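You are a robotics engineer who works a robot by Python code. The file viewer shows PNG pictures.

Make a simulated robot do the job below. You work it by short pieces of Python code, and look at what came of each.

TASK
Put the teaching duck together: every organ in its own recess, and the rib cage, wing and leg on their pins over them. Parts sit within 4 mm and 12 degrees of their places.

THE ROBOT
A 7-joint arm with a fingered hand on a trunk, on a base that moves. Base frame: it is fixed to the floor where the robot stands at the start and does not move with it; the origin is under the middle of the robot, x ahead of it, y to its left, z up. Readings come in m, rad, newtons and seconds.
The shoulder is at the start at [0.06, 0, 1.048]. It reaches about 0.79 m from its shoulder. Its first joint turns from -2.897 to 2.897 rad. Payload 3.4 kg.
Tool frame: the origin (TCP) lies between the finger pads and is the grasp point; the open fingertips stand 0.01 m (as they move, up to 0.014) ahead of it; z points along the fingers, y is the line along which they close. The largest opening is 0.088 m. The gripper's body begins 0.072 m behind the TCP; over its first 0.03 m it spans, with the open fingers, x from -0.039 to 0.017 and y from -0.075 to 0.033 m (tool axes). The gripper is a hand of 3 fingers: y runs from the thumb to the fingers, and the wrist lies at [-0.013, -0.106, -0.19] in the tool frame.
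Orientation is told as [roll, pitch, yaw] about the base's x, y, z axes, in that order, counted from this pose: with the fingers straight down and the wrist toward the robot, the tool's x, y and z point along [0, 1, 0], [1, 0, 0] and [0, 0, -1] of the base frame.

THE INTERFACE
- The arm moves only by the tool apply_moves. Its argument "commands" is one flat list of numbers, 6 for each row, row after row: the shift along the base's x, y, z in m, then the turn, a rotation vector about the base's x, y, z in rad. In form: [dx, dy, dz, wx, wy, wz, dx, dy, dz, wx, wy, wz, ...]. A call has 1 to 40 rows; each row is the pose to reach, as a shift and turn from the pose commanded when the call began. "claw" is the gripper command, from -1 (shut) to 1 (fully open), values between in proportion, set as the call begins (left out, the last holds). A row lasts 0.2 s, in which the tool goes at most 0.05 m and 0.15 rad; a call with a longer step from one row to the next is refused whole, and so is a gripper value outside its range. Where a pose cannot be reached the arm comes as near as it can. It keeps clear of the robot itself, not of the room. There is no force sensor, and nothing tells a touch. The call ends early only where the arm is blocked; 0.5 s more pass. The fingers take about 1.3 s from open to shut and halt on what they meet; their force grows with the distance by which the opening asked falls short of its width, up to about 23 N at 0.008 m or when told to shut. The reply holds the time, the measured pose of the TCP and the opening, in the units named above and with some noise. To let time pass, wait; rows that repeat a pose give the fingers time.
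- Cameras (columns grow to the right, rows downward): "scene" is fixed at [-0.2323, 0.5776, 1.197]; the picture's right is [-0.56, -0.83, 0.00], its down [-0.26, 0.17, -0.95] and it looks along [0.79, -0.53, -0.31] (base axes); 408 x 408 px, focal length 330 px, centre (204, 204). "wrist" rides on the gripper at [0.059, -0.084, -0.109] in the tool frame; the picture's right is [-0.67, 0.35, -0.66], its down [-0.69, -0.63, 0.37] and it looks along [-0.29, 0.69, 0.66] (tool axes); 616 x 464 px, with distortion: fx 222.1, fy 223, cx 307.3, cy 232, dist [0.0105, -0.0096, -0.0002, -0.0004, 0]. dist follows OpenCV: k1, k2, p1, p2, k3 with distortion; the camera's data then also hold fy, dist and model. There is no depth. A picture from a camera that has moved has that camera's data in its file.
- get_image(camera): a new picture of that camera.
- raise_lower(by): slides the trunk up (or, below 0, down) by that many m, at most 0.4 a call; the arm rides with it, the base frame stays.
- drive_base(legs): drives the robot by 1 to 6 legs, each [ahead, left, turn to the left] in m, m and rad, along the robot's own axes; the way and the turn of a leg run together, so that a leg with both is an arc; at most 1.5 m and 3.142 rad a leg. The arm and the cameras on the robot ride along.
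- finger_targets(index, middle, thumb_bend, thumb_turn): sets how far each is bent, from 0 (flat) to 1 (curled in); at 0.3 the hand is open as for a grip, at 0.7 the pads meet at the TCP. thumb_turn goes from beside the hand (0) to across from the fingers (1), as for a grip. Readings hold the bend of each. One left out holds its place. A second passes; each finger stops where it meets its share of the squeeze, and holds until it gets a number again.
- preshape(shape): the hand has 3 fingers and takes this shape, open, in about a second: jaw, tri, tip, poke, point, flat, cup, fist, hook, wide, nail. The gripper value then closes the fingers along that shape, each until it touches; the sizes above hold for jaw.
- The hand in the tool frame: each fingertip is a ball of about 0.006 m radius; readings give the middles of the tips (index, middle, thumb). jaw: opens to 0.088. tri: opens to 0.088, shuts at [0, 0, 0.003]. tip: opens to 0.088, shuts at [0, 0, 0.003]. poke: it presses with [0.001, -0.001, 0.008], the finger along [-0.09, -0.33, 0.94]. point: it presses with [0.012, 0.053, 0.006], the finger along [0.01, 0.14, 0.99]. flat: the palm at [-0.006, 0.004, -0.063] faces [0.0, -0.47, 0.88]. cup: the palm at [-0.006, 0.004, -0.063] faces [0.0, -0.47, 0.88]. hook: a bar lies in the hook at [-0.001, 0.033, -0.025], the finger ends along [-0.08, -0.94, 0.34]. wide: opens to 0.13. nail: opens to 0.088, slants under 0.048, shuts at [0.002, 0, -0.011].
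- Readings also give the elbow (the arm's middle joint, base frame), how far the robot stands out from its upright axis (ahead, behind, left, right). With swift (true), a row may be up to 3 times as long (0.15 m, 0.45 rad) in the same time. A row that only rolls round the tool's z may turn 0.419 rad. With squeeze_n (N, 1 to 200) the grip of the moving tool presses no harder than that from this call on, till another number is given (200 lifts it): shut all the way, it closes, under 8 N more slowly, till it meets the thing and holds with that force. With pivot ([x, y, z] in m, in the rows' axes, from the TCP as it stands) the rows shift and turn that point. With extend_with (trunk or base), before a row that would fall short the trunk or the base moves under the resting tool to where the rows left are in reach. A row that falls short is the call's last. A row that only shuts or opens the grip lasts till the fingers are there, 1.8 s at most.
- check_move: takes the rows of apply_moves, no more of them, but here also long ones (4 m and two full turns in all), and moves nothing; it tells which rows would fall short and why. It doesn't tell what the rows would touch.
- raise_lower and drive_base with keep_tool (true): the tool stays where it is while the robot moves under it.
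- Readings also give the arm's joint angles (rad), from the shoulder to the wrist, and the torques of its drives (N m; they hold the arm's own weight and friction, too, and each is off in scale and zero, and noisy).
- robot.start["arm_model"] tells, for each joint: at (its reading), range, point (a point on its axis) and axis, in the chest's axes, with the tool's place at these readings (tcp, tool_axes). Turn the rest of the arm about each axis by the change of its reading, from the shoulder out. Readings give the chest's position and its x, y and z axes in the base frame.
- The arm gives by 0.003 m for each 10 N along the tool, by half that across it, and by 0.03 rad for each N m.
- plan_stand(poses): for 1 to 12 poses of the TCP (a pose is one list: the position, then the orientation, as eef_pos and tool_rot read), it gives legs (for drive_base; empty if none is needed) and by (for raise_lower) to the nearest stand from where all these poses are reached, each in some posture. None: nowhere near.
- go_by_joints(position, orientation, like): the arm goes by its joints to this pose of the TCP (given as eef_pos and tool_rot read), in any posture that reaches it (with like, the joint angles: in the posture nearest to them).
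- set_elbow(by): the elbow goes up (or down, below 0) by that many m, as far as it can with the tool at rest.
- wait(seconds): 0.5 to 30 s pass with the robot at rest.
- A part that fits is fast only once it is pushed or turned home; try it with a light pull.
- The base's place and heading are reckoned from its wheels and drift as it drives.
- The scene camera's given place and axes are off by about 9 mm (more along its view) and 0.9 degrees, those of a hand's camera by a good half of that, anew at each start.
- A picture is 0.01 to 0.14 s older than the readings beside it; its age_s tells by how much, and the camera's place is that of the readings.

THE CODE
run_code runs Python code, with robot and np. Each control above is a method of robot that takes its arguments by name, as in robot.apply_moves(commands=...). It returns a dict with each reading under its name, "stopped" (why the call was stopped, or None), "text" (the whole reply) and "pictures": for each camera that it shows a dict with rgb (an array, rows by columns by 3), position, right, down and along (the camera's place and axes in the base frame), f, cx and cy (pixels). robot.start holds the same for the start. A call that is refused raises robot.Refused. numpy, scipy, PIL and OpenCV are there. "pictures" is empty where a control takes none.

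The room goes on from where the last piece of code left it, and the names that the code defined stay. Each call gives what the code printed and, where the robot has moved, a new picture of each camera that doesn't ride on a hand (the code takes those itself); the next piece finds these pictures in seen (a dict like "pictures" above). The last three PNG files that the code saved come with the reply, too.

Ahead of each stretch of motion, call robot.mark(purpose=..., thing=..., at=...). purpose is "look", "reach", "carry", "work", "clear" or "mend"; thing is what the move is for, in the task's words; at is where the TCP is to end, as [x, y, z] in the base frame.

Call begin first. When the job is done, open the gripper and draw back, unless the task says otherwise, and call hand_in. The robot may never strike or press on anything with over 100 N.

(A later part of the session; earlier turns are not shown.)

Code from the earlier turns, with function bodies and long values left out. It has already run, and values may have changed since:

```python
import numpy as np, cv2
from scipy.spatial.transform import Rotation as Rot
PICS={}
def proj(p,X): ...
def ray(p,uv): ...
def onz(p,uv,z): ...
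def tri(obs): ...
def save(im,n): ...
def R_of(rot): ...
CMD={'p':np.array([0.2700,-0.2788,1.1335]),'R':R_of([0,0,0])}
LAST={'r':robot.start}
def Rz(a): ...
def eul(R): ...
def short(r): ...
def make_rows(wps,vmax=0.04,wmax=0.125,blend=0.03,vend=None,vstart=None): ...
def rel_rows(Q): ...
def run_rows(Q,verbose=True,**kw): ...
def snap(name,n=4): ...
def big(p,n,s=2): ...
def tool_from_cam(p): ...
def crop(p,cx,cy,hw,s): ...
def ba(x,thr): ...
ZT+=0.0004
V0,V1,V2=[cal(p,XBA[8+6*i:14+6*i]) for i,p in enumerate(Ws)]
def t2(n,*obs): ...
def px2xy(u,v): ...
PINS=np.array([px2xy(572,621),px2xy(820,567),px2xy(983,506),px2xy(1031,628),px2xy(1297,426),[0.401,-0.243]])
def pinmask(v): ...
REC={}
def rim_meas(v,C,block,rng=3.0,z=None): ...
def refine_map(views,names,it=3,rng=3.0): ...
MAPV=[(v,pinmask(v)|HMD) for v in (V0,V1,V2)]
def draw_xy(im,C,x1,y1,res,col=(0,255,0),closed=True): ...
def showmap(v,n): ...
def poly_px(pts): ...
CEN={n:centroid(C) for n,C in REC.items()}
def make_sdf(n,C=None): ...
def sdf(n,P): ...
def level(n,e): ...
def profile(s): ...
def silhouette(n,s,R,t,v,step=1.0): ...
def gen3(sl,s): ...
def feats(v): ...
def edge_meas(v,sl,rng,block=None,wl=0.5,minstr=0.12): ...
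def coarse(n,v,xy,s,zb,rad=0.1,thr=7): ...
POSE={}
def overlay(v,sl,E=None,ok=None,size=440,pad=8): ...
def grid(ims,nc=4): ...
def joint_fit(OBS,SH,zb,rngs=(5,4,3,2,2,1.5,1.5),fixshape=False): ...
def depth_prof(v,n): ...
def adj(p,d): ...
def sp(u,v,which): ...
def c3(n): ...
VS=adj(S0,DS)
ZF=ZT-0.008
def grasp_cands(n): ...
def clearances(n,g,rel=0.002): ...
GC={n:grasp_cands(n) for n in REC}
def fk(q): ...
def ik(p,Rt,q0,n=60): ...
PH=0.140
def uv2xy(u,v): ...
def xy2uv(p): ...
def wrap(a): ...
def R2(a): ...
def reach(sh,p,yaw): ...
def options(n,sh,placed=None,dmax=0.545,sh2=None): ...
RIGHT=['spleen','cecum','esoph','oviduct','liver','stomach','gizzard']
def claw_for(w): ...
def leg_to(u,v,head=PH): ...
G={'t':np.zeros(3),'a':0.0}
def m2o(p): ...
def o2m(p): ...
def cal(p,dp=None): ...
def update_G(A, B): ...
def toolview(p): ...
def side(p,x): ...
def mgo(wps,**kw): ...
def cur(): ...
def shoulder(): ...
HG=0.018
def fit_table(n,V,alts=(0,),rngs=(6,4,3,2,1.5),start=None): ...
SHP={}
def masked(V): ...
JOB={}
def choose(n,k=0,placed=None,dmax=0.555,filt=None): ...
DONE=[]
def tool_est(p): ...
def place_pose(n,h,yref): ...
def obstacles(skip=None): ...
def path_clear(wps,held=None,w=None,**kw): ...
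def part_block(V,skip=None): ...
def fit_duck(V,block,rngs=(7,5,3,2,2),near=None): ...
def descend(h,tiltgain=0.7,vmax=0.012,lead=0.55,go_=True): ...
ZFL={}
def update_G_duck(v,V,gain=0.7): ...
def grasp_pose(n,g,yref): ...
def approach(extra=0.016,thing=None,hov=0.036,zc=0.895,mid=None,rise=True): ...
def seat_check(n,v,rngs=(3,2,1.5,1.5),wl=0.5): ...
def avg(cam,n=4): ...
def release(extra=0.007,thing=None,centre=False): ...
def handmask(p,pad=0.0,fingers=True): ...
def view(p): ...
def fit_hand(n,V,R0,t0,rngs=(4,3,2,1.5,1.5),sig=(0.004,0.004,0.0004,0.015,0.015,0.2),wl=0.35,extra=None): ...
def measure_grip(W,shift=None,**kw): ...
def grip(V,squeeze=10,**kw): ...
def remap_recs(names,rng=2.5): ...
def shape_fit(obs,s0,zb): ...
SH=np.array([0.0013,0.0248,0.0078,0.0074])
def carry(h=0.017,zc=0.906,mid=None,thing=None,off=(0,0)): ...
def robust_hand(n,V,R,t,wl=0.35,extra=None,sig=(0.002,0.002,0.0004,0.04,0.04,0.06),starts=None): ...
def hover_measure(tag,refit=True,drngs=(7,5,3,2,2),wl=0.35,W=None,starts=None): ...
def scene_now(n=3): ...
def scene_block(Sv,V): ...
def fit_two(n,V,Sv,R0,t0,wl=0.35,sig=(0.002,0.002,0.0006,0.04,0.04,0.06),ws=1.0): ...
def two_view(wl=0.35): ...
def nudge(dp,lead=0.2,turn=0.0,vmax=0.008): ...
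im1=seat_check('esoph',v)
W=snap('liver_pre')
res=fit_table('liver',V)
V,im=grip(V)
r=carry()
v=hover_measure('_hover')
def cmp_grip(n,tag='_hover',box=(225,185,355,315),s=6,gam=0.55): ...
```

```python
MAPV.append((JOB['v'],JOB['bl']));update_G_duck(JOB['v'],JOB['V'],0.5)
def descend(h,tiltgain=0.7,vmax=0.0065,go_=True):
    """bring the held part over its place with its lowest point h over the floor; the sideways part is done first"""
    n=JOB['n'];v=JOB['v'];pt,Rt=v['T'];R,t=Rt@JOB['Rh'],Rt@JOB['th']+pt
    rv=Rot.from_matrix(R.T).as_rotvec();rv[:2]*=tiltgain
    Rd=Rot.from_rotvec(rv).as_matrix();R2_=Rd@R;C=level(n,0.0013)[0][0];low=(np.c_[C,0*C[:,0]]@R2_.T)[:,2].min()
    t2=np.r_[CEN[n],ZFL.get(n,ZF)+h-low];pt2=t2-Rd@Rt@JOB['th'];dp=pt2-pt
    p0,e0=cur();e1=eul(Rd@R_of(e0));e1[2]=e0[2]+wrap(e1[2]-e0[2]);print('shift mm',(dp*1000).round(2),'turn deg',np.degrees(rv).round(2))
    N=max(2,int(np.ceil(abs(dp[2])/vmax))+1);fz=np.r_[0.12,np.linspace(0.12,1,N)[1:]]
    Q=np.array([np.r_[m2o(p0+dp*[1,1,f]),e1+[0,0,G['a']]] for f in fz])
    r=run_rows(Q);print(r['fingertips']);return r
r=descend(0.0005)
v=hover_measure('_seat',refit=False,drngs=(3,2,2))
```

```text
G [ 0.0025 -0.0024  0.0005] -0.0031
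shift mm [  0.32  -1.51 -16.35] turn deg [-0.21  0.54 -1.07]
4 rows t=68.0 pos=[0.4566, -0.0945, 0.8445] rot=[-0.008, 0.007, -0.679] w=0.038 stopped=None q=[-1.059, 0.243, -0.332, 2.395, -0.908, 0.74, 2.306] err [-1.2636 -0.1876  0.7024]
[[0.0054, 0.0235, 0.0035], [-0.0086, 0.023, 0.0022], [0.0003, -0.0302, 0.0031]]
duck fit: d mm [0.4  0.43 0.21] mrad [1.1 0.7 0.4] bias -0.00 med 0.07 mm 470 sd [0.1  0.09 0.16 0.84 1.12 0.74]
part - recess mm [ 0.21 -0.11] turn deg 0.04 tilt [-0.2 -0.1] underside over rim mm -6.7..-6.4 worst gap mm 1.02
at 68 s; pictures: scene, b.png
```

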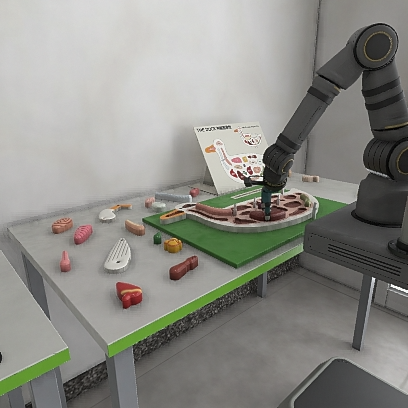

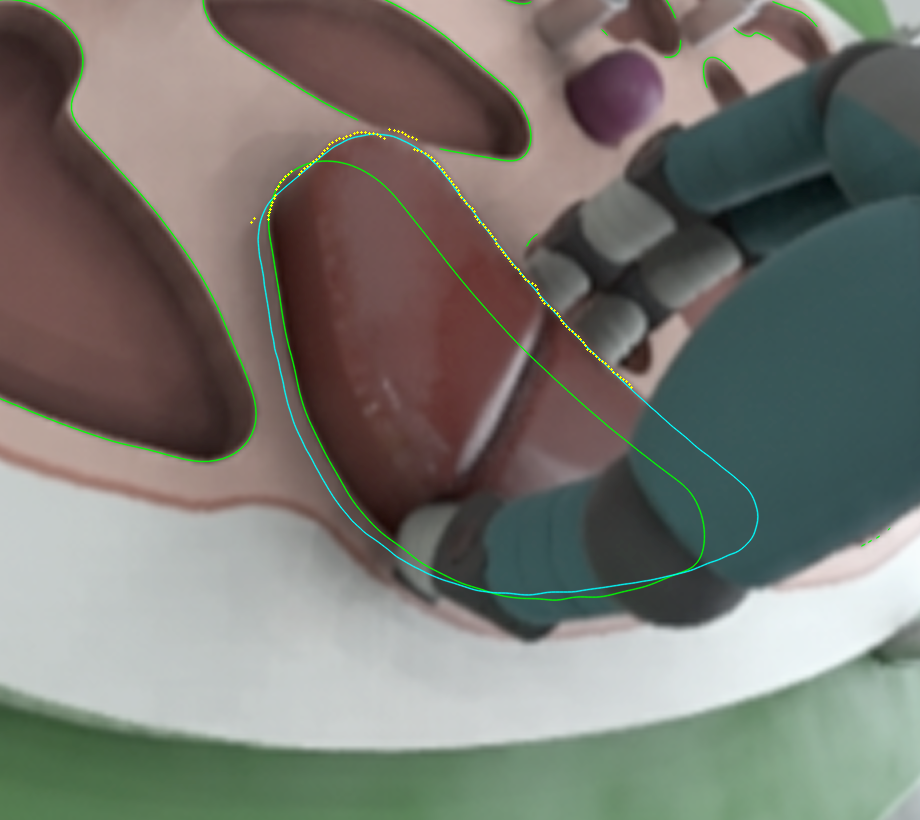

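```python
def release(margin=0.003,thing=None,centre=False):
    n=JOB['n'];T=np.array(LAST['r']['fingertips']);mid=((T[0,1]+T[1,1])/2+T[2,1])/2;wt=max(JOB['g']['w'],LAST['r']['width']+0.003)
    p0,e0=cur();sh=R_of(e0)@np.array([0,mid,0]);sh[2]=0
    robot.mark(purpose='clear',thing=thing or n,at=m2o(p0+[0,0,0.06]).tolist())
    if centre: r=run_rows(np.array([np.r_[m2o(p0+sh*k),e0+[0,0,G['a']]] for k in (0,0.5,1,1)]),claw=claw_for(wt+2*margin))
    else: r=robot.apply_moves(commands=[0.]*6,claw=claw_for(wt+2*margin+2*abs(mid)));LAST['r']=r;print(short(r))
    print(r['fingertips'])
    if n not in DONE: DONE.append(n)
def rel_check(wl=0.5):
    n=JOB['n'];W=snap(n+'_rel');V=view(W);v,_,_=fit_duck(V,part_block(V),(3,2,2));return seat_check(n,v,wl=wl)
release(margin=0.003);save(rel_check(),'c.png')
for n in('oviduct','stomach','gizzard'): print(n,POSE[n],xy2uv(POSE[n]))
for u in (-0.09,-0.07,-0.05,-0.03):
    for v_ in (-0.48,-0.45,-0.42):
        sh=uv2xy(u+0.061,v_);o={n:options(n,sh,RIGHT,dmax=0.555) for n in ('oviduct','stomach','gizzard')}
        print(u,v_,{n:np.round([x[0][0],*x[0][2:6]],2).tolist() for n,x in o.items() if x})
```

```text
t=69.2 pos=[0.4569, -0.0944, 0.8441] rot=[-0.007, 0.007, -0.679] w=0.0573 stopped=None q=[-1.059, 0.244, -0.333, 2.395, -0.908, 0.738, 2.307]
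[[0.0048, 0.0342, 0.0033], [-0.0085, 0.0342, 0.0029], [-0.0002, -0.0362, 0.0033]]
duck fit: d mm [0.42 0.41 0.05] mrad [1.3 0.7 0.4] bias -0.00 med 0.08 mm 478 sd [0.1  0.09 0.16 0.83 1.12 0.74]
liver seat: mm [ 0.5  0.5 -0.4] deg [ 0.2 -0.4 -0.4] 113
oviduct [ 0.7519 -0.6574  2.4184] [ 0.351  -0.7133]
stomach [ 0.9003 -0.6686  0.8167] [ 0.4963 -0.7451]
gizzard [ 0.9999 -0.6327 -2.8014] [ 0.6    -0.7235]
-0.09 -0.48 {'oviduct': [5.04, -1.56, 2.3, 0.39, 0.36], 'stomach': [4.4, 0.68, -0.14, 0.55, 0.41]}
-0.09 -0.45 {'oviduct': [5.07, -1.56, 2.3, 0.4, 0.34]}
-0.09 -0.42 {'oviduct': [5.11, -1.56, 2.3, 0.42, 0.33]}
-0.07 -0.48 {'oviduct': [4.98, -1.56, 2.3, 0.37, 0.34], 'stomach': [4.17, 0.75, -0.07, 0.54, 0.39], 'gizzard': [2.74, -0.57, 2.23, 0.55, 0.3]}
-0.07 -0.45 {'oviduct': [5.01, -1.56, 2.3, 0.39, 0.33], 'stomach': [4.84, 0.61, -0.21, 0.55, 0.38]}
-0.07 -0.42 {'oviduct': [5.05, -1.56, 2.3, 0.4, 0.31]}
-0.05 -0.48 {'oviduct': [4.92, -1.56, 2.3, 0.35, 0.32], 'stomach': [4.22, 0.75, -0.07, 0.53, 0.39], 'gizzard': [1.86, -0.71, 2.09, 0.54, 0.28]}
-0.05 -0.45 {'oviduct': [4.94, -1.56, 2.3, 0.37, 0.31], 'stomach': [4.22, 0.75, -0.07, 0.55, 0.36], 'gizzard': [2.56, -0.57, 2.23, 0.55, 0.27]}
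-0.05 -0.42 {'oviduct': [4.98, -1.56, 2.3, 0.38, 0.3], 'stomach': [5.94, 0.54, -0.28, 0.55, 0.35]}
-0.03 -0.48 {'oviduct': [4.85, -1.56, 2.3, 0.34, 0.3], 'stomach': [4.27, 0.75, -0.07, 0.51, 0.39], 'gizzard': [2.16, -0.64, 2.16, 0.52, 0.27]}
-0.03 -0.45 {'oviduct': [4.87, -1.56, 2.3, 0.35, 0.29], 'stomach': [4.28, 0.75, -0.07, 0.53, 0.36], 'gizzard': [4.07, 0.13, 2.93, 0.54, 0.32]}
-0.03 -0.42 {'oviduct': [4.91, -1.56, 2.3, 0.37, 0.28], 'stomach': [4.55, 0.68, -0.14, 0.55, 0.33], 'gizzard': [4.16, 0.13, 2.93, 0.55, 0.3]}
at 69 s; pictures: scene, c.png
```

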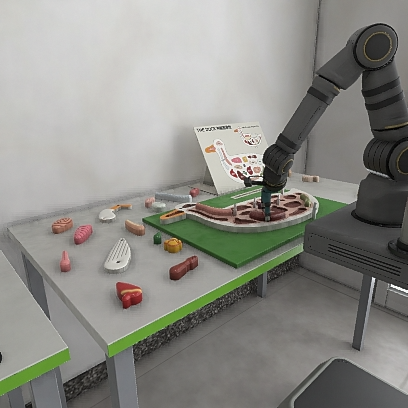

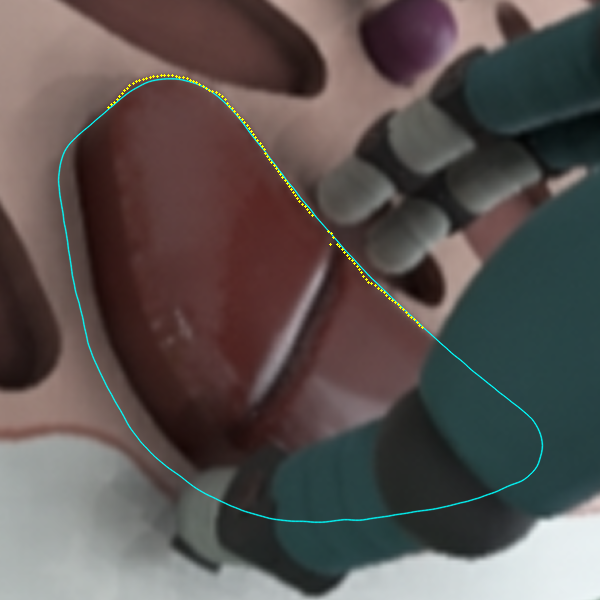

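```python
Sv=scene_now();VL=view(PICS['liver_hover']);VH=view(PICS['spleen_hover']);VC=view(PICS['cecum_hover']);VE=view(PICS['esoph_low'])
X=t2('chart TR',(VL,(962,43),2),(V0,(1069/7+270,805/7+50),1),(VS,(777,365),3));print(xy2uv(X))
X=t2('chart BR',(VL,(808,278),2),(V2,(442,196),2),(view(PICS['liver_pre']),(445,256),2));print(xy2uv(X))
X=t2('chart BL',(VL,(593,134),2),(V1,(823,450),3));print(xy2uv(X))
X=t2('chart TL',(V1,(771,97),2),(V0,(697,128),2));print(xy2uv(X))
def line_to(im,v,A,B,col,s,org):
    U=proj(v,np.linspace(A,B,30));cv2.polylines(im,[((U-org)*s*16).round().astype(np.int32)],False,col,1,cv2.LINE_AA,4)
ims=[]
for v,c,hw in((Sv,(360,300),70),(V0,(285,352),70),(VH,(470,400),70)):
    im=crop(v,c[0],c[1],hw,4);org=np.array(c)-hw
    for (u_,v_),col in(((0.04,-0.735),(255,0,0)),((0.075,-0.735),(0,255,0)),((0.04,-0.77),(0,0,255)),((0.075,-0.77),(255,255,0))):
        line_to(im,v,np.r_[uv2xy(u_,v_),0],np.r_[uv2xy(u_,v_),0.77],col,4,org)
    ims.append(im)
save(np.hstack(ims),'a.png')
# chest box as I believe it
def chest_pts(rd):
    c=o2m(rd['chest position']);R=Rz(rd['robot x, y, heading'][2]-G['a']);return lambda x,y,z:c+R@np.array([x,y,z])
ims=[]
for v,rd,c in((VL,VL['rd'],(470,400)),(VH,VH['rd'],(470,400)),(VC,VC['rd'],(430,350))):
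    P=chest_pts(rd);im=crop(v,c[0],c[1],70,4);org=np.array(c)-70
    for z,col in((-0.154,(255,0,0)),(-0.225,(0,255,0))):
        line_to(im,v,P(0.16,0.17,z),P(0.16,-0.17,z),col,4,org);line_to(im,v,P(0.16,-0.17,z),P(-0.1,-0.17,z),col,4,org)
    ims.append(im)
save(np.hstack(ims),'b.png')
for g in sorted([g for g in GC['gizzard'] if 3.05<g['al']<3.9],key=lambda g:g['cost'])[:8]: print(np.round([g['al'],g['s'],g['w'],g['cost'],g['dif'],*g['ns']],3),{m:round(float(d),4) for m,d in g['cl'].items()})
```

```text
chart TR [ 1.0179 -0.5575  1.0663] [array([0.8, 1.3]), array([-0.3,  0.5]), array([-0.9, -0.3])]
[ 0.6284 -0.6516]
chart BR [ 0.8741 -0.5805  0.8107] [array([-0.2,  2.1]), array([-1.2, -2.4]), array([-1.9, -0.4])]
[ 0.4827 -0.6543]
chart BL [ 0.8184 -0.1712  0.8058] [array([ 0.2, -1.2]), array([-0.4,  0.7])]
[ 0.4847 -0.2412]
chart TL [ 0.9598 -0.1512  1.0673] [array([ 0.2, -0. ]), array([-0.1,  0.1])]
[ 0.6275 -0.2411]
[ 3.281  0.004  0.056  0.374  0.     0.238 -0.226  0.007] {'pin': 0.0199}
[ 3.77   0.     0.058  0.436  0.     0.268 -0.247  0.036] {'spleen': 0.0048, 'pin': 0.0274}
[ 3.7    0.     0.058  0.659  0.001  0.202 -0.282  0.036] {'pin': 0.028}
[ 3.84   0.     0.058  0.685 -0.     0.272 -0.191  0.063] {'spleen': 0.0036, 'pin': 0.0268}
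[ 3.84  -0.002  0.058  0.808  0.001  0.22  -0.293 -0.009] {'spleen': 0.003, 'pin': 0.0267}
[ 3.63   0.     0.058  1.157  0.001  0.155 -0.286  0.09 ] {'pin': 0.0292}
[ 3.77  -0.002  0.058  1.412  0.001  0.167 -0.333  0.004] {'spleen': 0.0039, 'pin': 0.027}
[ 3.421  0.002  0.057  1.706  0.001  0.253 -0.286  0.151] {'pin': 0.0266}
at 69 s; pictures: a.png, b.png
```

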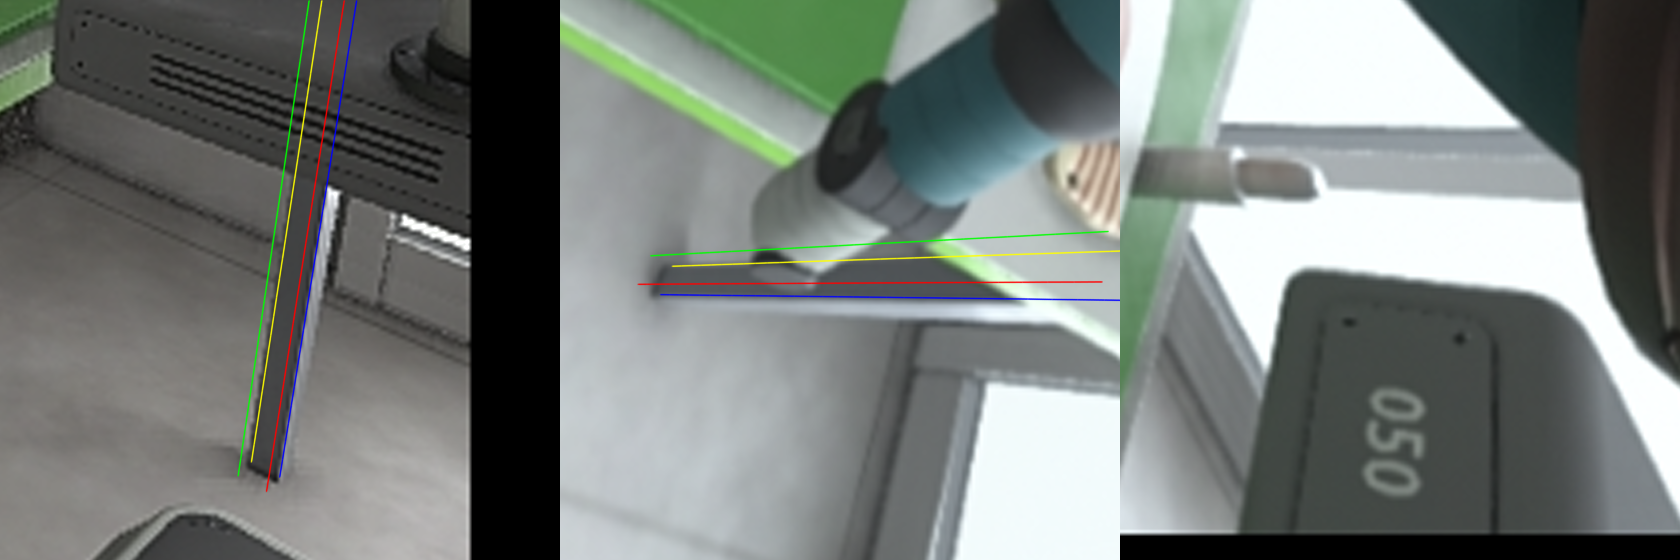

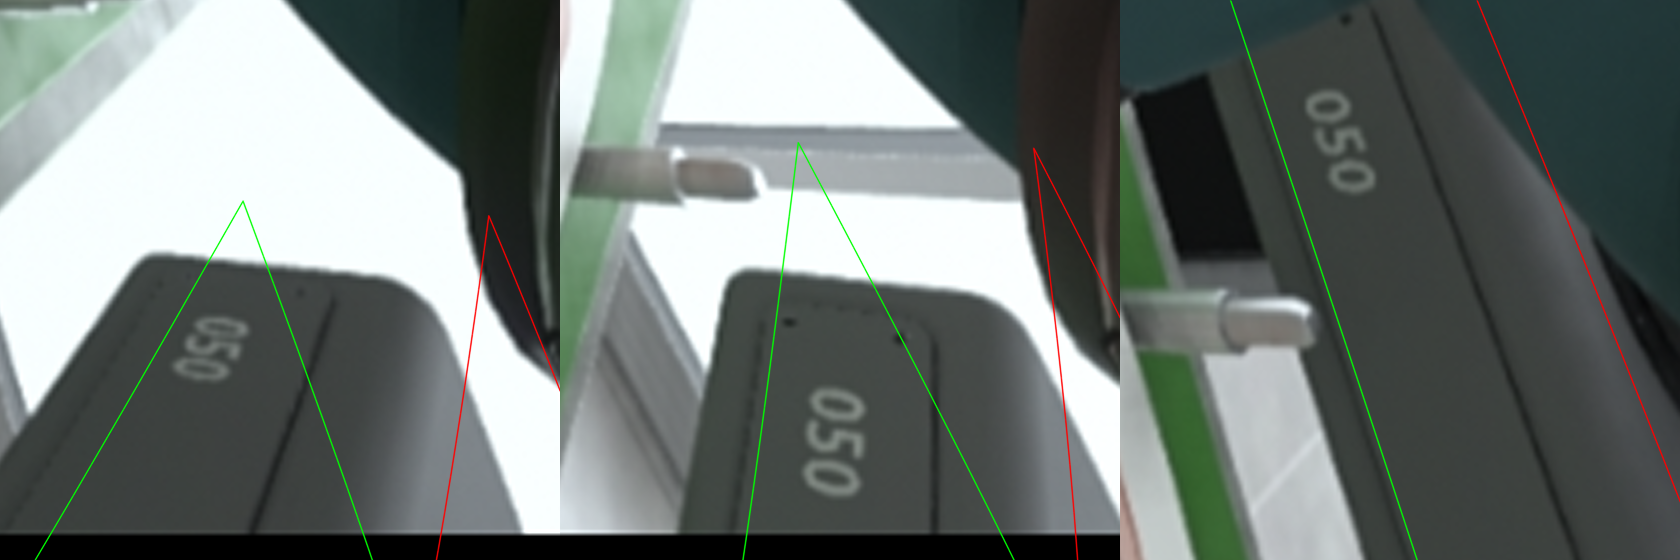

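```python
rd=VL['rd'];cc=np.mean([o2m(v['rd']['chest position']) for v in(VL,VH,VC)],0);hh=rd['robot x, y, heading'][2]-G['a']
def inchest(X): return Rz(-hh)@(X-cc)
def q4(u,v,org): return np.array([u/4+org[0],v/4+org[1]])
X,e=tri([(VL,q4(300,293,(400,330))),(VH,q4(338,338,(400,330))),(VC,q4(225,19,(360,280)))]);print('screw up',inchest(X),e)
xf=inchest(X)[0]
def onplane(v,uv,p0,nrm): d=ray(v,uv)[0];return v['position']+d*((p0-v['position'])@nrm)/(d@nrm)
nx=Rz(hh)[:,0]
for v,uv in((VL,q4(60,365,(400,330))),(VL,q4(135,260,(400,330))),(VH,q4(140,400,(400,330))),(VH,q4(168,278,(400,330))),(VC,q4(200,420,(360,280))),(VC,q4(110,140,(360,280)))):
    print('front lower edge',inchest(onplane(v,uv,X,nx)))
print('scene lower front-left',inchest(onplane(Sv,q4(57,85,(290,230)),X,nx)),'upper',inchest(onplane(Sv,(306,223),X,nx)))
yl=inchest(onplane(Sv,q4(57,85,(290,230)),X,nx))[1];ny=Rz(hh)[:,1]
print('side lower edge',inchest(onplane(Sv,q4(470,216,(290,230)),cc+ny*yl,ny)),'column foot',inchest(onz(Sv,q4(440,68,(290,230)),0.893)))
# leg: planes through each camera and the leg's vertical edges
def vline(v,uv): d=ray(v,uv)[0][:2];return v['position'][:2],d/np.linalg.norm(d)
def cross2(a,b): t=np.linalg.solve(np.c_[a[1],-b[1]],b[0]-a[0]);return xy2uv(a[0]+a[1]*t[0])
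print('leg front inner edge',cross2(vline(Sv,q4(303,330,(290,230))),vline(V0,q4(400,300,(215,282)))),'back inner',cross2(vline(Sv,q4(270,330,(290,230))),vline(V0,q4(360,243,(215,282)))))
print('feet',xy2uv(onz(Sv,q4(277,481,(290,230)),0)),xy2uv(onz(V0,q4(93,295,(215,282)),0)),xy2uv(onz(V0,q4(100,266,(215,282)),0)))
```

```text
screw up [ 0.1773 -0.0759 -0.1837] [array([0.1, 0.1]), array([-0.9, -0.5]), array([ 0.7, -0.1])]
front lower edge [ 0.1773 -0.0257 -0.2303]
front lower edge [ 0.1773 -0.0837 -0.2297]
front lower edge [ 0.1773 -0.0467 -0.2312]
front lower edge [ 0.1773 -0.088  -0.2295]
front lower edge [ 0.1773  0.0307 -0.2322]
front lower edge [ 0.1773 -0.0477 -0.2323]
scene lower front-left [ 0.1773  0.1682 -0.245 ] upper [ 0.1773  0.1715 -0.1643]
side lower edge [-0.0667  0.1682 -0.2329] column foot [-0.045   0.1848 -0.1498]
leg front inner edge [-0.1541 -0.2044] back inner [ 0.0021 -0.5689]
feet [ 0.0386 -0.7609] [ 0.0361 -0.7617] [ 0.069  -0.7547]
at 69 s; pictures: none, as the robot has not moved
```

```python
VE2=view(PICS['esoph_hover']);VS_=view(PICS['cecum_seat'])
def g_(im): return (255*(im/255.)**0.5).astype(np.uint8)
save(np.hstack([g_(crop(VC,385,335,45,6)),g_(crop(VE2,455,415,45,6)),g_(crop(VE,455,415,45,6))]),'a.png')
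def vl(v,uv): d=ray(v,uv)[0][:2];return v['position'][:2],d/np.linalg.norm(d)
def cr(a,b): t=np.linalg.solve(np.c_[a[1],-b[1]],b[0]-a[0]);return inchest(np.r_[a[0]+a[1]*t[0],0.8])[:2]
for uv in((450,384),(450,390),(450,400)): print(uv,cr(vl(VC,(385,344.5)),vl(VE2,uv)))
save(g_(cv2.resize(Sv['rgb'][160:408,270:408],None,fx=4,fy=4,interpolation=cv2.INTER_CUBIC)),'b.png')
```

```text
(450, 384) [0.0801 0.0138]
(450, 390) [0.0671 0.0174]
(450, 400) [0.0448 0.0237]
at 69 s; pictures: a.png, b.png
```

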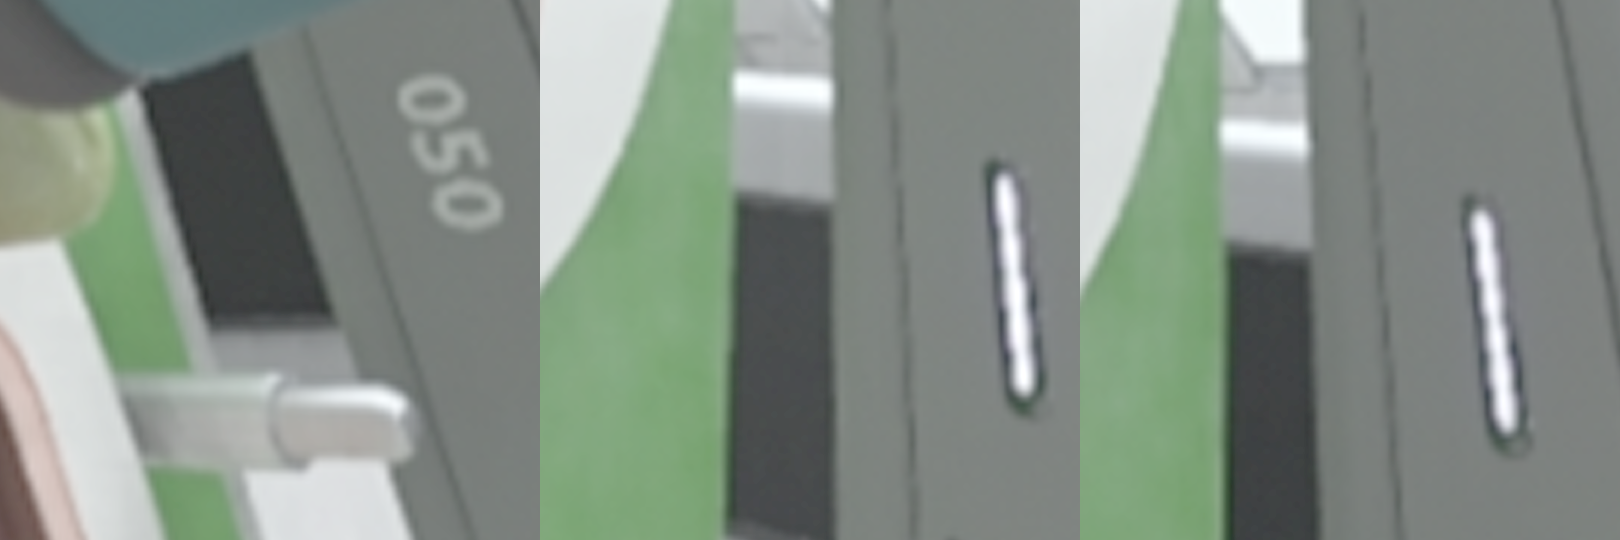

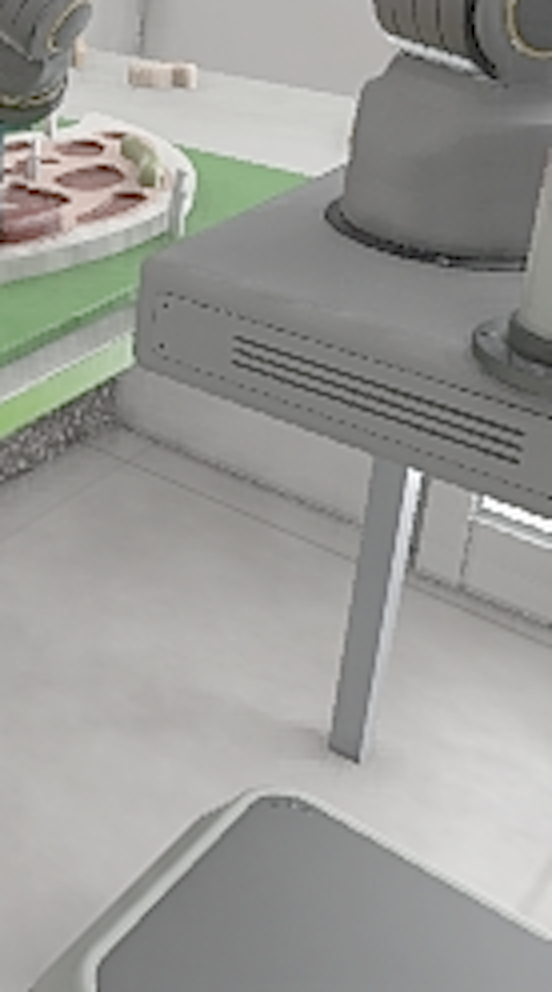

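```python
e_=cr(vl(VC,(385,344.5)),vl(VE2,(450,457.5)));print('left edge',e_)
for uv in ((450,403.5),(450,382)):
    o,d=vl(VE2,uv);o=inchest(np.r_[o,0.8])[:2];d=R2(-hh)@d;print(uv,[np.round(o+d*(x-o[0])/d[0],3).tolist() for x in(0,-0.04,-0.08,-0.12)])
for z in(0.8,0.5,0.3):
    u=[(407,v_) for v_ in range(285,405,20)];print(z,[inchest(onz(Sv,a,z))[:2].round(3).tolist() for a in u])
print('base corner',[inchest(onz(Sv,(337,357.5),z))[:2].round(3).tolist() for z in(0.15,0.2,0.25,0.3)])
```

```text
left edge [-0.0983  0.064 ]
(450, 403.5) [[0.0, 0.006], [-0.04, -0.015], [-0.08, -0.037], [-0.12, -0.058]]
(450, 382) [[0.0, -0.04], [-0.04, -0.065], [-0.08, -0.09], [-0.12, -0.114]]
0.8 [[-0.063, 0.155], [-0.088, 0.231], [-0.109, 0.295], [-0.126, 0.349], [-0.141, 0.394], [-0.154, 0.434]]
0.5 [[0.072, -0.402], [0.027, -0.267], [-0.009, -0.154], [-0.04, -0.06], [-0.067, 0.021], [-0.09, 0.09]]
0.3 [[0.161, -0.773], [0.104, -0.599], [0.057, -0.454], [0.017, -0.332], [-0.017, -0.228], [-0.047, -0.139]]
base corner [[0.228, -0.248], [0.206, -0.194], [0.184, -0.14], [0.161, -0.085]]
at 69 s; pictures: none, as the robot has not moved
```

```python
def sync(name,dp=None):
    """after a trunk or base move: take the commanded pose from the readings"""
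    r=LAST['r'];CMD['p']=np.array(r['eef_pos']);CMD['R']=R_of(r['tool_rot']);W=snap(name);pc,Rc=tool_from_cam(W)
    CMD['p']=0.6*pc+0.4*np.array(r['eef_pos']);y=CMD['yaw']+wrap(eul(Rc)[2]-CMD['yaw']);CMD['R']=Rot.from_matrix([Rc,R_of(r['tool_rot'])]).mean().as_matrix();CMD['yaw']=y
    W['cmd']=(CMD['p'].copy(),CMD['R'].copy());return W
def legs_to(pts,head=PH):
    c=np.array(LAST['r']['chest position'])[:2];ax=LAST['r']['chest axes'][0];h=np.arctan2(ax[1],ax[0]);L=[]
    for u,v in pts:
        p=m2o(np.r_[uv2xy(u,v),0])[:2];dh=head+G['a']-h;dh=0 if abs(dh)<0.01 else dh
        d=R2(-dh/2)@R2(-h)@(p-c);L.append([float(d[0]),float(d[1]),float(dh)]);c=p;h+=dh
    return L
def stand(): return xy2uv(o2m(LAST['r']['chest position'])).round(4),round(LAST['r']['robot x, y, heading'][2]-G['a'],4),LAST['r']['chest position'][2]
r=robot.raise_lower(by=0.067);LAST['r']=r;print(short(r),r['chest position'],r['trunk travel left (down, up)'])
assert r['chest position'][2]>1.11 and r['eef_pos'][2]>0.905
L=legs_to([(-0.135,-0.475),(-0.03,-0.485)]);print(stand(),L)
robot.mark(purpose='reach',thing='oviduct',at=m2o(np.r_[POSE['oviduct'][:2],0.818]).tolist())
r=robot.drive_base(legs=L);LAST['r']=r;print(r['text']);print(stand())
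W=sync('drive2');V=view(W);big(V,'a.png')
```

```text
t=70.6 pos=[0.4569, -0.094, 0.9114] rot=[-0.008, 0.007, -0.679] w=0.0577 stopped=None q=[-1.072, 0.248, -0.344, 2.393, -0.904, 0.737, 2.307] [0.1317, -0.2554, 1.1101] [-0.583, 0.007]
(array([-0.2084, -0.2257]), np.float64(0.1421), 1.1101) [[0.07290852584271172, -0.249446135435506, 0.0], [0.1049808038082513, -0.010199550567227992, 0.0]]
time: 73.4
eef_pos: [0.6691, -0.3266, 0.9108]
tool_rot: [-0.009, 0.005, -0.679]
width: 0.0577
shape: jaw
bend: [0.44, 0.44, 0.44, 0.99]
fingertips: [[0.0048, 0.0342, 0.0033], [-0.0085, 0.0342, 0.0029], [-0.0002, -0.0362, 0.0033]]
joint angles: [-1.073, 0.248, -0.344, 2.395, -0.904, 0.737, 2.307]
joint torques: [0.21, -5.72, -0.96, -3.72, -0.32, 0.26, 0.02]
elbow: [0.4533, -0.3966, 1.3558]
trunk travel left (down, up): [-0.583, 0.007]
robot x, y, heading: [0.3439, -0.4936, 0.133]
stands out: [0.387, 0.26, 0.277, 0.281]
chest position: [0.3426, -0.4901, 1.1096]
chest axes: [[0.9908, 0.1352, 0.0015], [-0.1352, 0.9908, -0.001], [-0.0017, 0.0008, 1.0]]
(array([-0.0315, -0.487 ]), np.float64(0.1361), 1.1096)
at 73 s; pictures: scene, a.png
```

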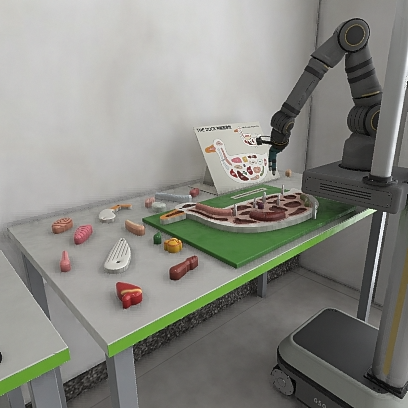

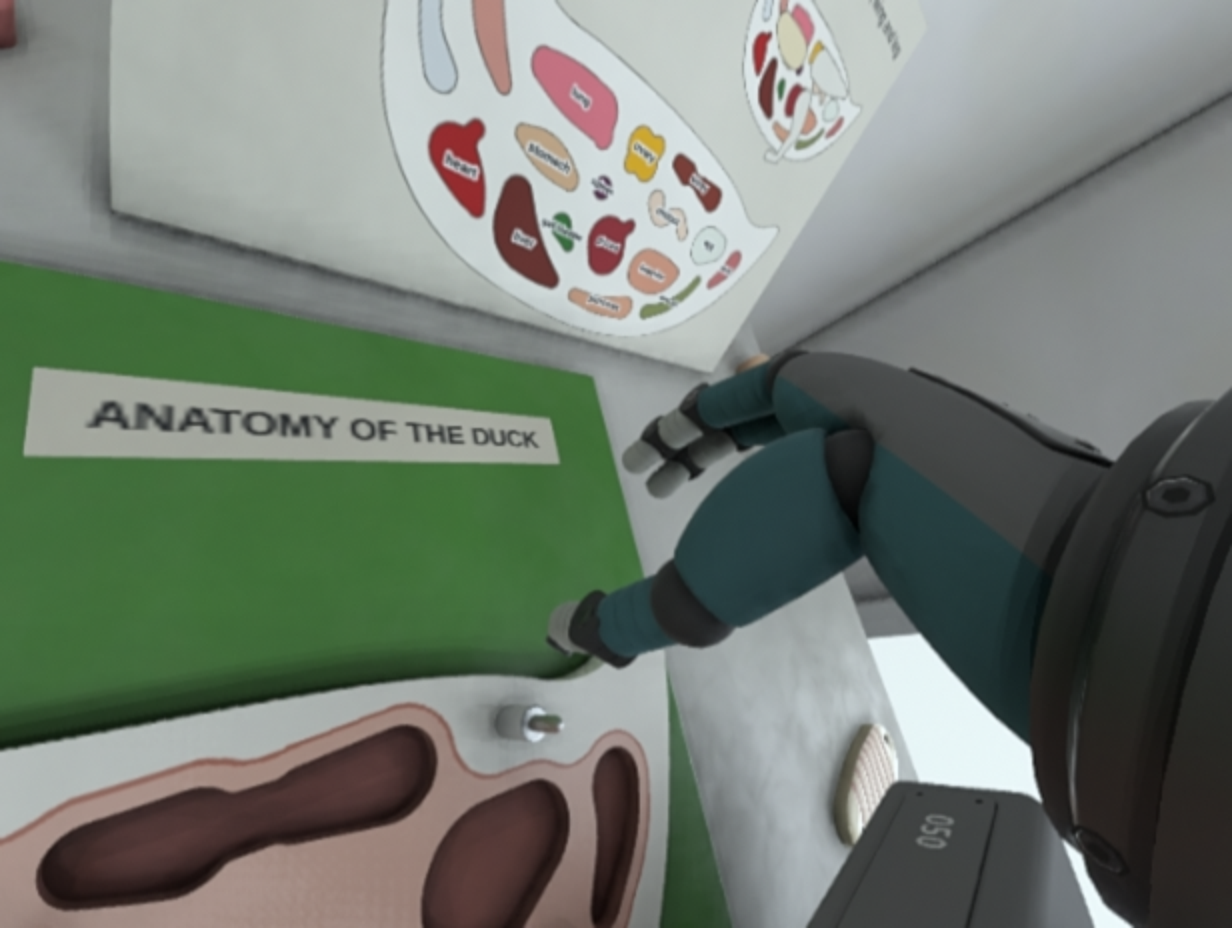

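```python
def reloc(W,gain=1.0):
    V=view(W);bl=part_block(V);bl=cv2.dilate(bl,np.ones((9,9),np.uint8))
    v,X,E=fit_duck(V,bl,(14,10,7,5,3,2));update_G_duck(v,V,gain)
    im=cv2.resize(v['rgb'],None,fx=2,fy=2,interpolation=cv2.INTER_CUBIC)
    for k,C in REC.items():
        U=proj(v,np.c_[C,np.full(len(C),ZT)])
        if abs(U).max()<1500 and k not in DONE: cv2.polylines(im,[((U+0.25)*32).round().astype(np.int32)],True,(0,255,0),1,cv2.LINE_AA,4)
    save(im,'c.png');return v
v=reloc(W);print(stand())
MAPV.append((v,part_block(v)))
POSE['oviduct']=np.array([0.7498,-0.6583,2.41])
choose('oviduct',placed=DONE)
def approach(extra=0.016,thing=None,hov=0.036,zc=0.895,mid=None,rise=True):
    n,g=JOB['n'],JOB['g'];p,yw=grasp_pose(n,g,JOB['y1']);p0,e0=cur();h=p+[0,0,hov]
    robot.mark(purpose='reach',thing=thing or n,at=m2o(p).tolist())
    wps=([(np.r_[p0[:2],zc-0.004],[0,0,e0[2]])] if rise else [])+(mid or [])+[(np.r_[p[:2]+0.06*(p0[:2]-p[:2]),zc],[0,0,yw]),(h,[0,0,yw])]
    wn=min(g['w']+extra,0.088)
    cl=path_clear(wps,blend=0.025);print('clearances mm',cl)
    if cl.get('pins',9)<0: raise RuntimeError('path too near')
    Q=make_rows([(m2o(p),[e[0],e[1],e[2]+G['a']]) for p,e in wps],blend=0.025)
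    c=robot.check_move(commands=rel_rows(Q[:40]))['text']
    if not c.startswith('every row'): print(c);raise RuntimeError('not in reach')
    w0=LAST['r']['width']
    if abs(wn-w0)<0.004 or (0<w0-wn<0.012): r=run_rows(Q)
    elif rise:
        # the fingers only change their opening once they are out from between the organs
        k=int(np.argmax(Q[:,2]>0.875))+1;run_rows(Q[:k],verbose=False);r=run_rows(Q[k:],claw=claw_for(wn))
    else: r=run_rows(Q,claw=claw_for(wn))
    print('elbow',r['elbow'],'chest z',r['chest position'][2]);return r
def pre_measure(alts=(0,),**kw):
    n=JOB['n'];W=snap(n+'_pre');V=view(W);res=fit_table(n,V,alts=alts,**kw);big(masked(V),'a.png');return V,overlay(V,*res[2:],600)
r=approach(rise=False)
V,im=pre_measure(alts=(0,np.pi));save(im,'b.png')
```

```text
duck fit: d mm [-0.65  1.68 -0.29] mrad [ 0.7 -0.5  2.9] bias 0.01 med 0.10 mm 237 sd [0.16 0.22 0.28 1.39 1.41 1.23]
G [ 0.0041 -0.0022  0.0006] -0.006
(array([-0.0316, -0.4862]), np.float64(0.139), 1.1096)
oviduct al 2.30 s -0.014 w 0.018 cost 2.8 dif -0.0013 yaws -1.57 2.30 wrist 0.33 0.31 clear 0.0045 [ 0.19 -0.24 -0.06] {'pin': 0.0045}
clearances mm {}
12 rows t=76.2 pos=[0.736, -0.6843, 0.853] rot=[-0.001, 0.006, -1.576] w=0.0339 stopped=None q=[-0.169, 0.691, -0.639, 2.129, -0.688, 0.38, 2.025] err [ 0.1155 -1.6028 -2.0237]
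elbow [0.5862, -0.4464, 1.2932] chest z 1.1088
oviduct fit [(np.float64(0.4), [0.7511, -0.6579, 2.4018]), (np.float64(0.71), [0.7534, -0.6573, 5.556])] moved mm [ 1.3  0.4 -8.2]
at 76 s; pictures: scene, c.png, a.png, b.png
```

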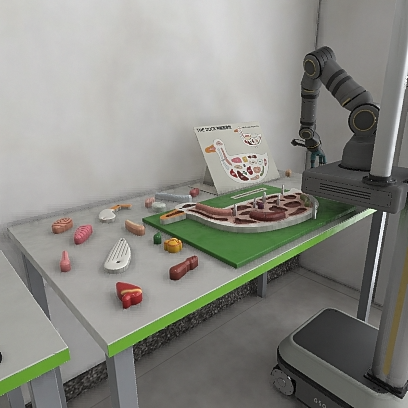

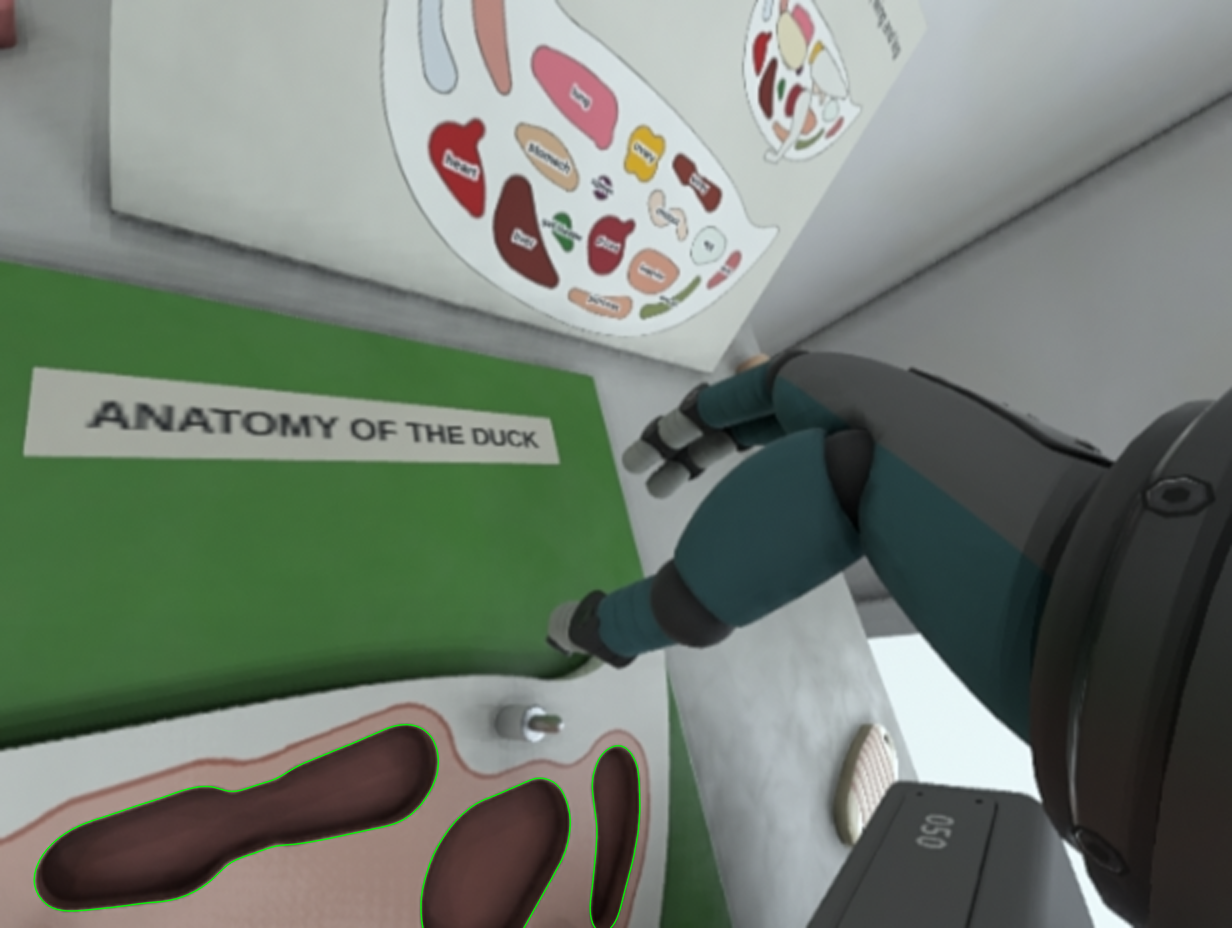

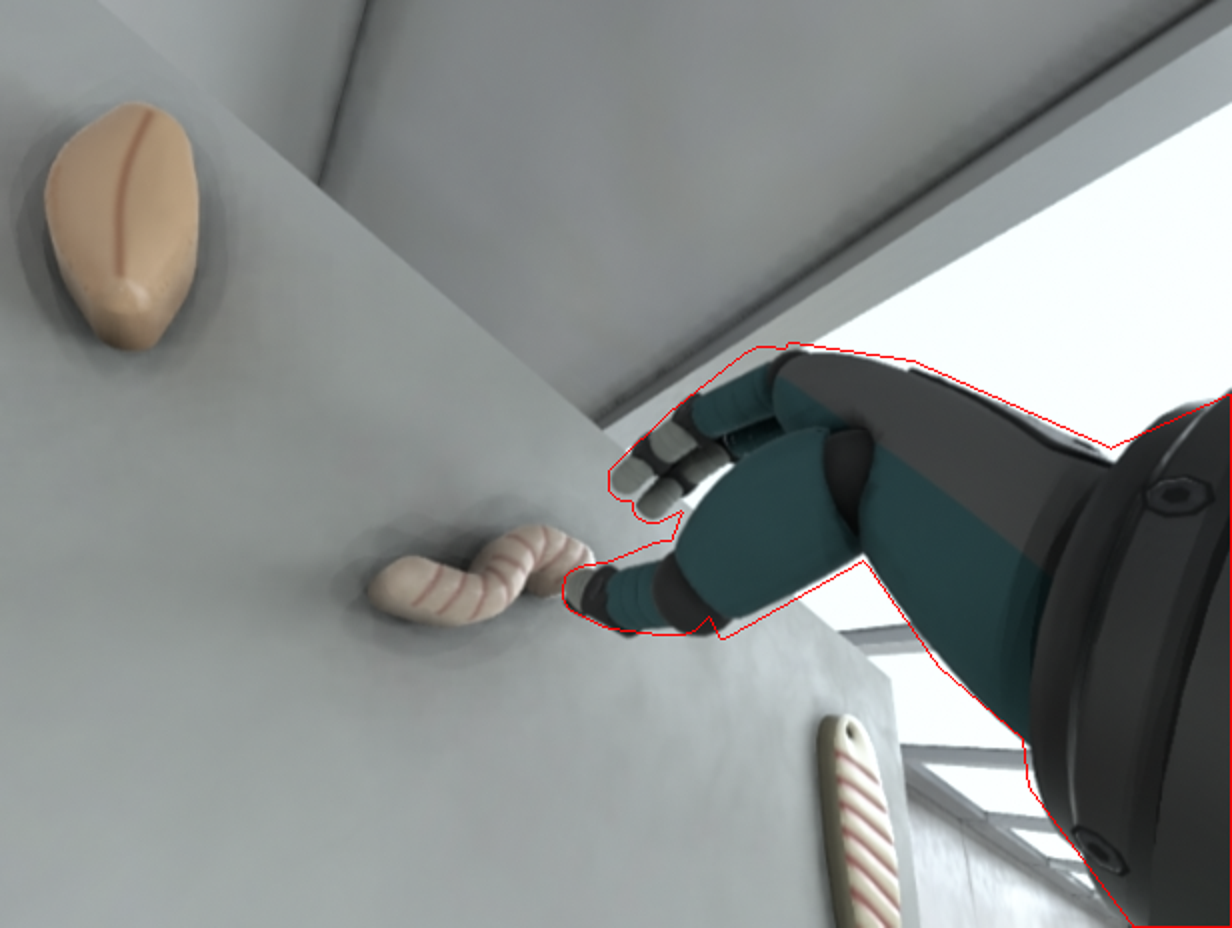

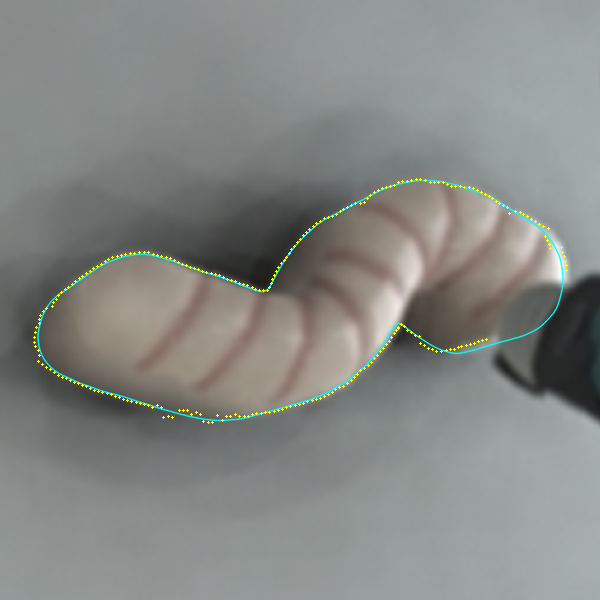

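```python
def draw_grasp(n,g,size=300,half=0.06):
    c=CEN[n]+g['c']*0.5;res=2*half/size;x1,y1=c+half;im=np.full((size,size,3),255,np.uint8)
    for m,C in REC.items(): draw_xy(im,C,x1,y1,res,(200,0,0) if m==n else (0,0,0) if m in DONE else (190,190,190))
    P=lambda p:(int(round((y1-p[1])/res)),int(round((x1-p[0])/res)))
    for p in PINS: cv2.circle(im,P(p),int(0.006/res),(90,90,90),-1)
    for b,col in zip(g['balls'],((0,0,255),(0,150,255),(0,160,0))): cv2.circle(im,P(b+CEN[n]),int(0.006/res),col,1)
    cv2.circle(im,P(CEN[n]),2,(200,0,0),-1);cv2.putText(im,'al %.2f c %.1f'%(g['al'],g['cost']),(3,14),0,0.5,(0,0,0),1);return im
sh=shoulder();seen_=[];ims=[]
for g in sorted(GC['oviduct'],key=lambda g:g['cost']+(np.linalg.norm(g['c'])/0.015)**2):
    if g['cl']['pin']<0.001 or any(abs(wrap(g['al']-a))<0.2 and np.linalg.norm(g['c']-c)<0.006 for a,c in seen_): continue
    seen_.append((g['al'],g['c']));th=POSE['oviduct'][2]
    d1,p1,_=reach(sh,POSE['oviduct'][:2]+R2(th)@g['c'],g['al']+th);d2,p2,_=reach(sh,CEN['oviduct']+g['c'],g['al'])
    print(np.round([g['al'],g['cost'],np.linalg.norm(g['c']),g['w'],d1,p1,d2,p2,g['cl']['pin']],3));ims.append(draw_grasp('oviduct',g))
    if len(ims)==10: break
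save(grid(ims,5),'a.png')
```

```text
[3.77  1.056 0.002 0.014 0.303 0.373 0.393 2.746 0.007]
[ 0.628  1.39   0.006  0.013  0.486 -2.787  0.186 -0.369  0.018]
[ 0.349  2.754  0.01   0.013  0.494 -3.077  0.199 -0.636  0.023]
[ 5.864  2.251  0.02   0.013  0.483  2.413  0.264 -1.384  0.024]
[ 0.14   3.372  0.013  0.013  0.495  2.99   0.215 -0.838  0.024]
[ 3.281  3.502  0.014  0.019  0.284 -0.156  0.368  2.303  0.016]
[ 2.374  2.486  0.021  0.018  0.327 -0.973  0.312  1.317  0.002]
[ 6.213  3.774  0.015  0.013  0.493  2.773  0.232 -1.042  0.024]
[ 5.655  4.043  0.024  0.014  0.474  2.194  0.281 -1.59   0.025]
[ 2.164  4.303  0.024  0.018  0.344 -1.178  0.293  1.111  0.007]
at 76 s; pictures: a.png
```

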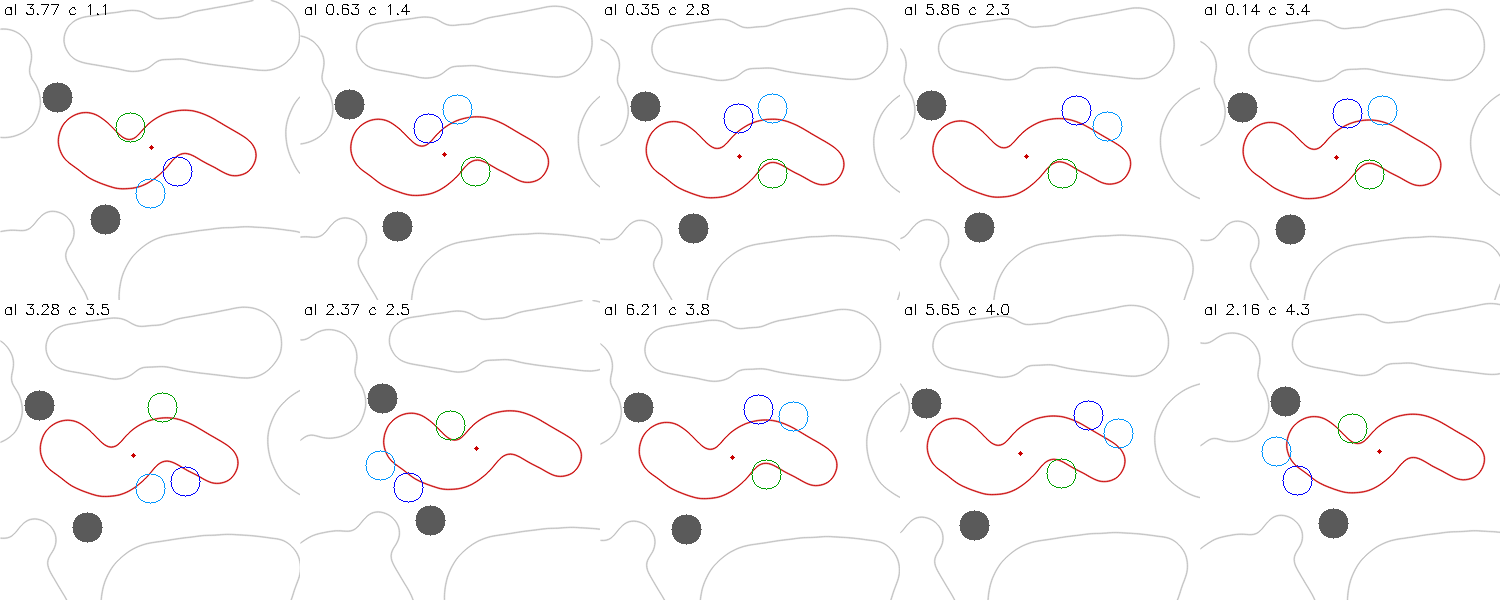

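```python
def test_path(wps):
    Q=make_rows([(m2o(p),[e[0],e[1],e[2]+G['a']]) for p,e in wps],blend=0.02);k=int(np.ceil(len(Q)/40));Q=Q[::-1][::k][::-1]
    return robot.check_move(commands=rel_rows(Q))['text']
def test_grasp(n,g,y1,y2):
    p,yw=grasp_pose(n,g,y1);q=np.r_[CEN[n]+g['c'],ZF+HG];y2=y2+wrap(g['al']-y2)
    return test_path([(p+[0,0,0.03],[0,0,yw]),(p,[0,0,yw]),(p+[0,0,0.08],[0,0,yw]),(q+[0,0,0.065],[0,0,y2]),(q,[0,0,y2])])
cands=sorted([g for g in GC['oviduct'] if 3.4<g['al']<3.9 and g['cl']['pin']>0.002],key=lambda g:g['cost'])
for g in cands[:8]: print(np.round([g['al'],g['s'],g['w'],g['cost'],g['dif'],*g['ns'],g['cl']['pin']],3))
print(test_grasp('oviduct',cands[0],-0.1,3.7))
```

```text
[ 3.77  -0.002  0.014  1.056 -0.001  0.258 -0.162  0.076  0.007]
[ 3.84   0.     0.014  2.051 -0.001 -0.091 -0.113 -0.153  0.01 ]
[ 3.63  -0.004  0.014  3.673 -0.001  0.292 -0.217  0.224  0.003]
[ 3.77   0.     0.014  3.883 -0.002  0.181 -0.08  -0.225  0.009]
would fall short: row 15 (row 15: joint 4 at its end (1 is at the shoulder); short by 0.029 m and 5.463 rad; another posture of the arm reaches the last pose; with extend_with the robot looks for a place from which the rows are in reach)
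fingertips at the last pose, as now bent (base frame): [[0.543, -0.253, 0.839], [0.535, -0.242, 0.839], [0.578, -0.222, 0.839]]
at 76 s; pictures: scene
```

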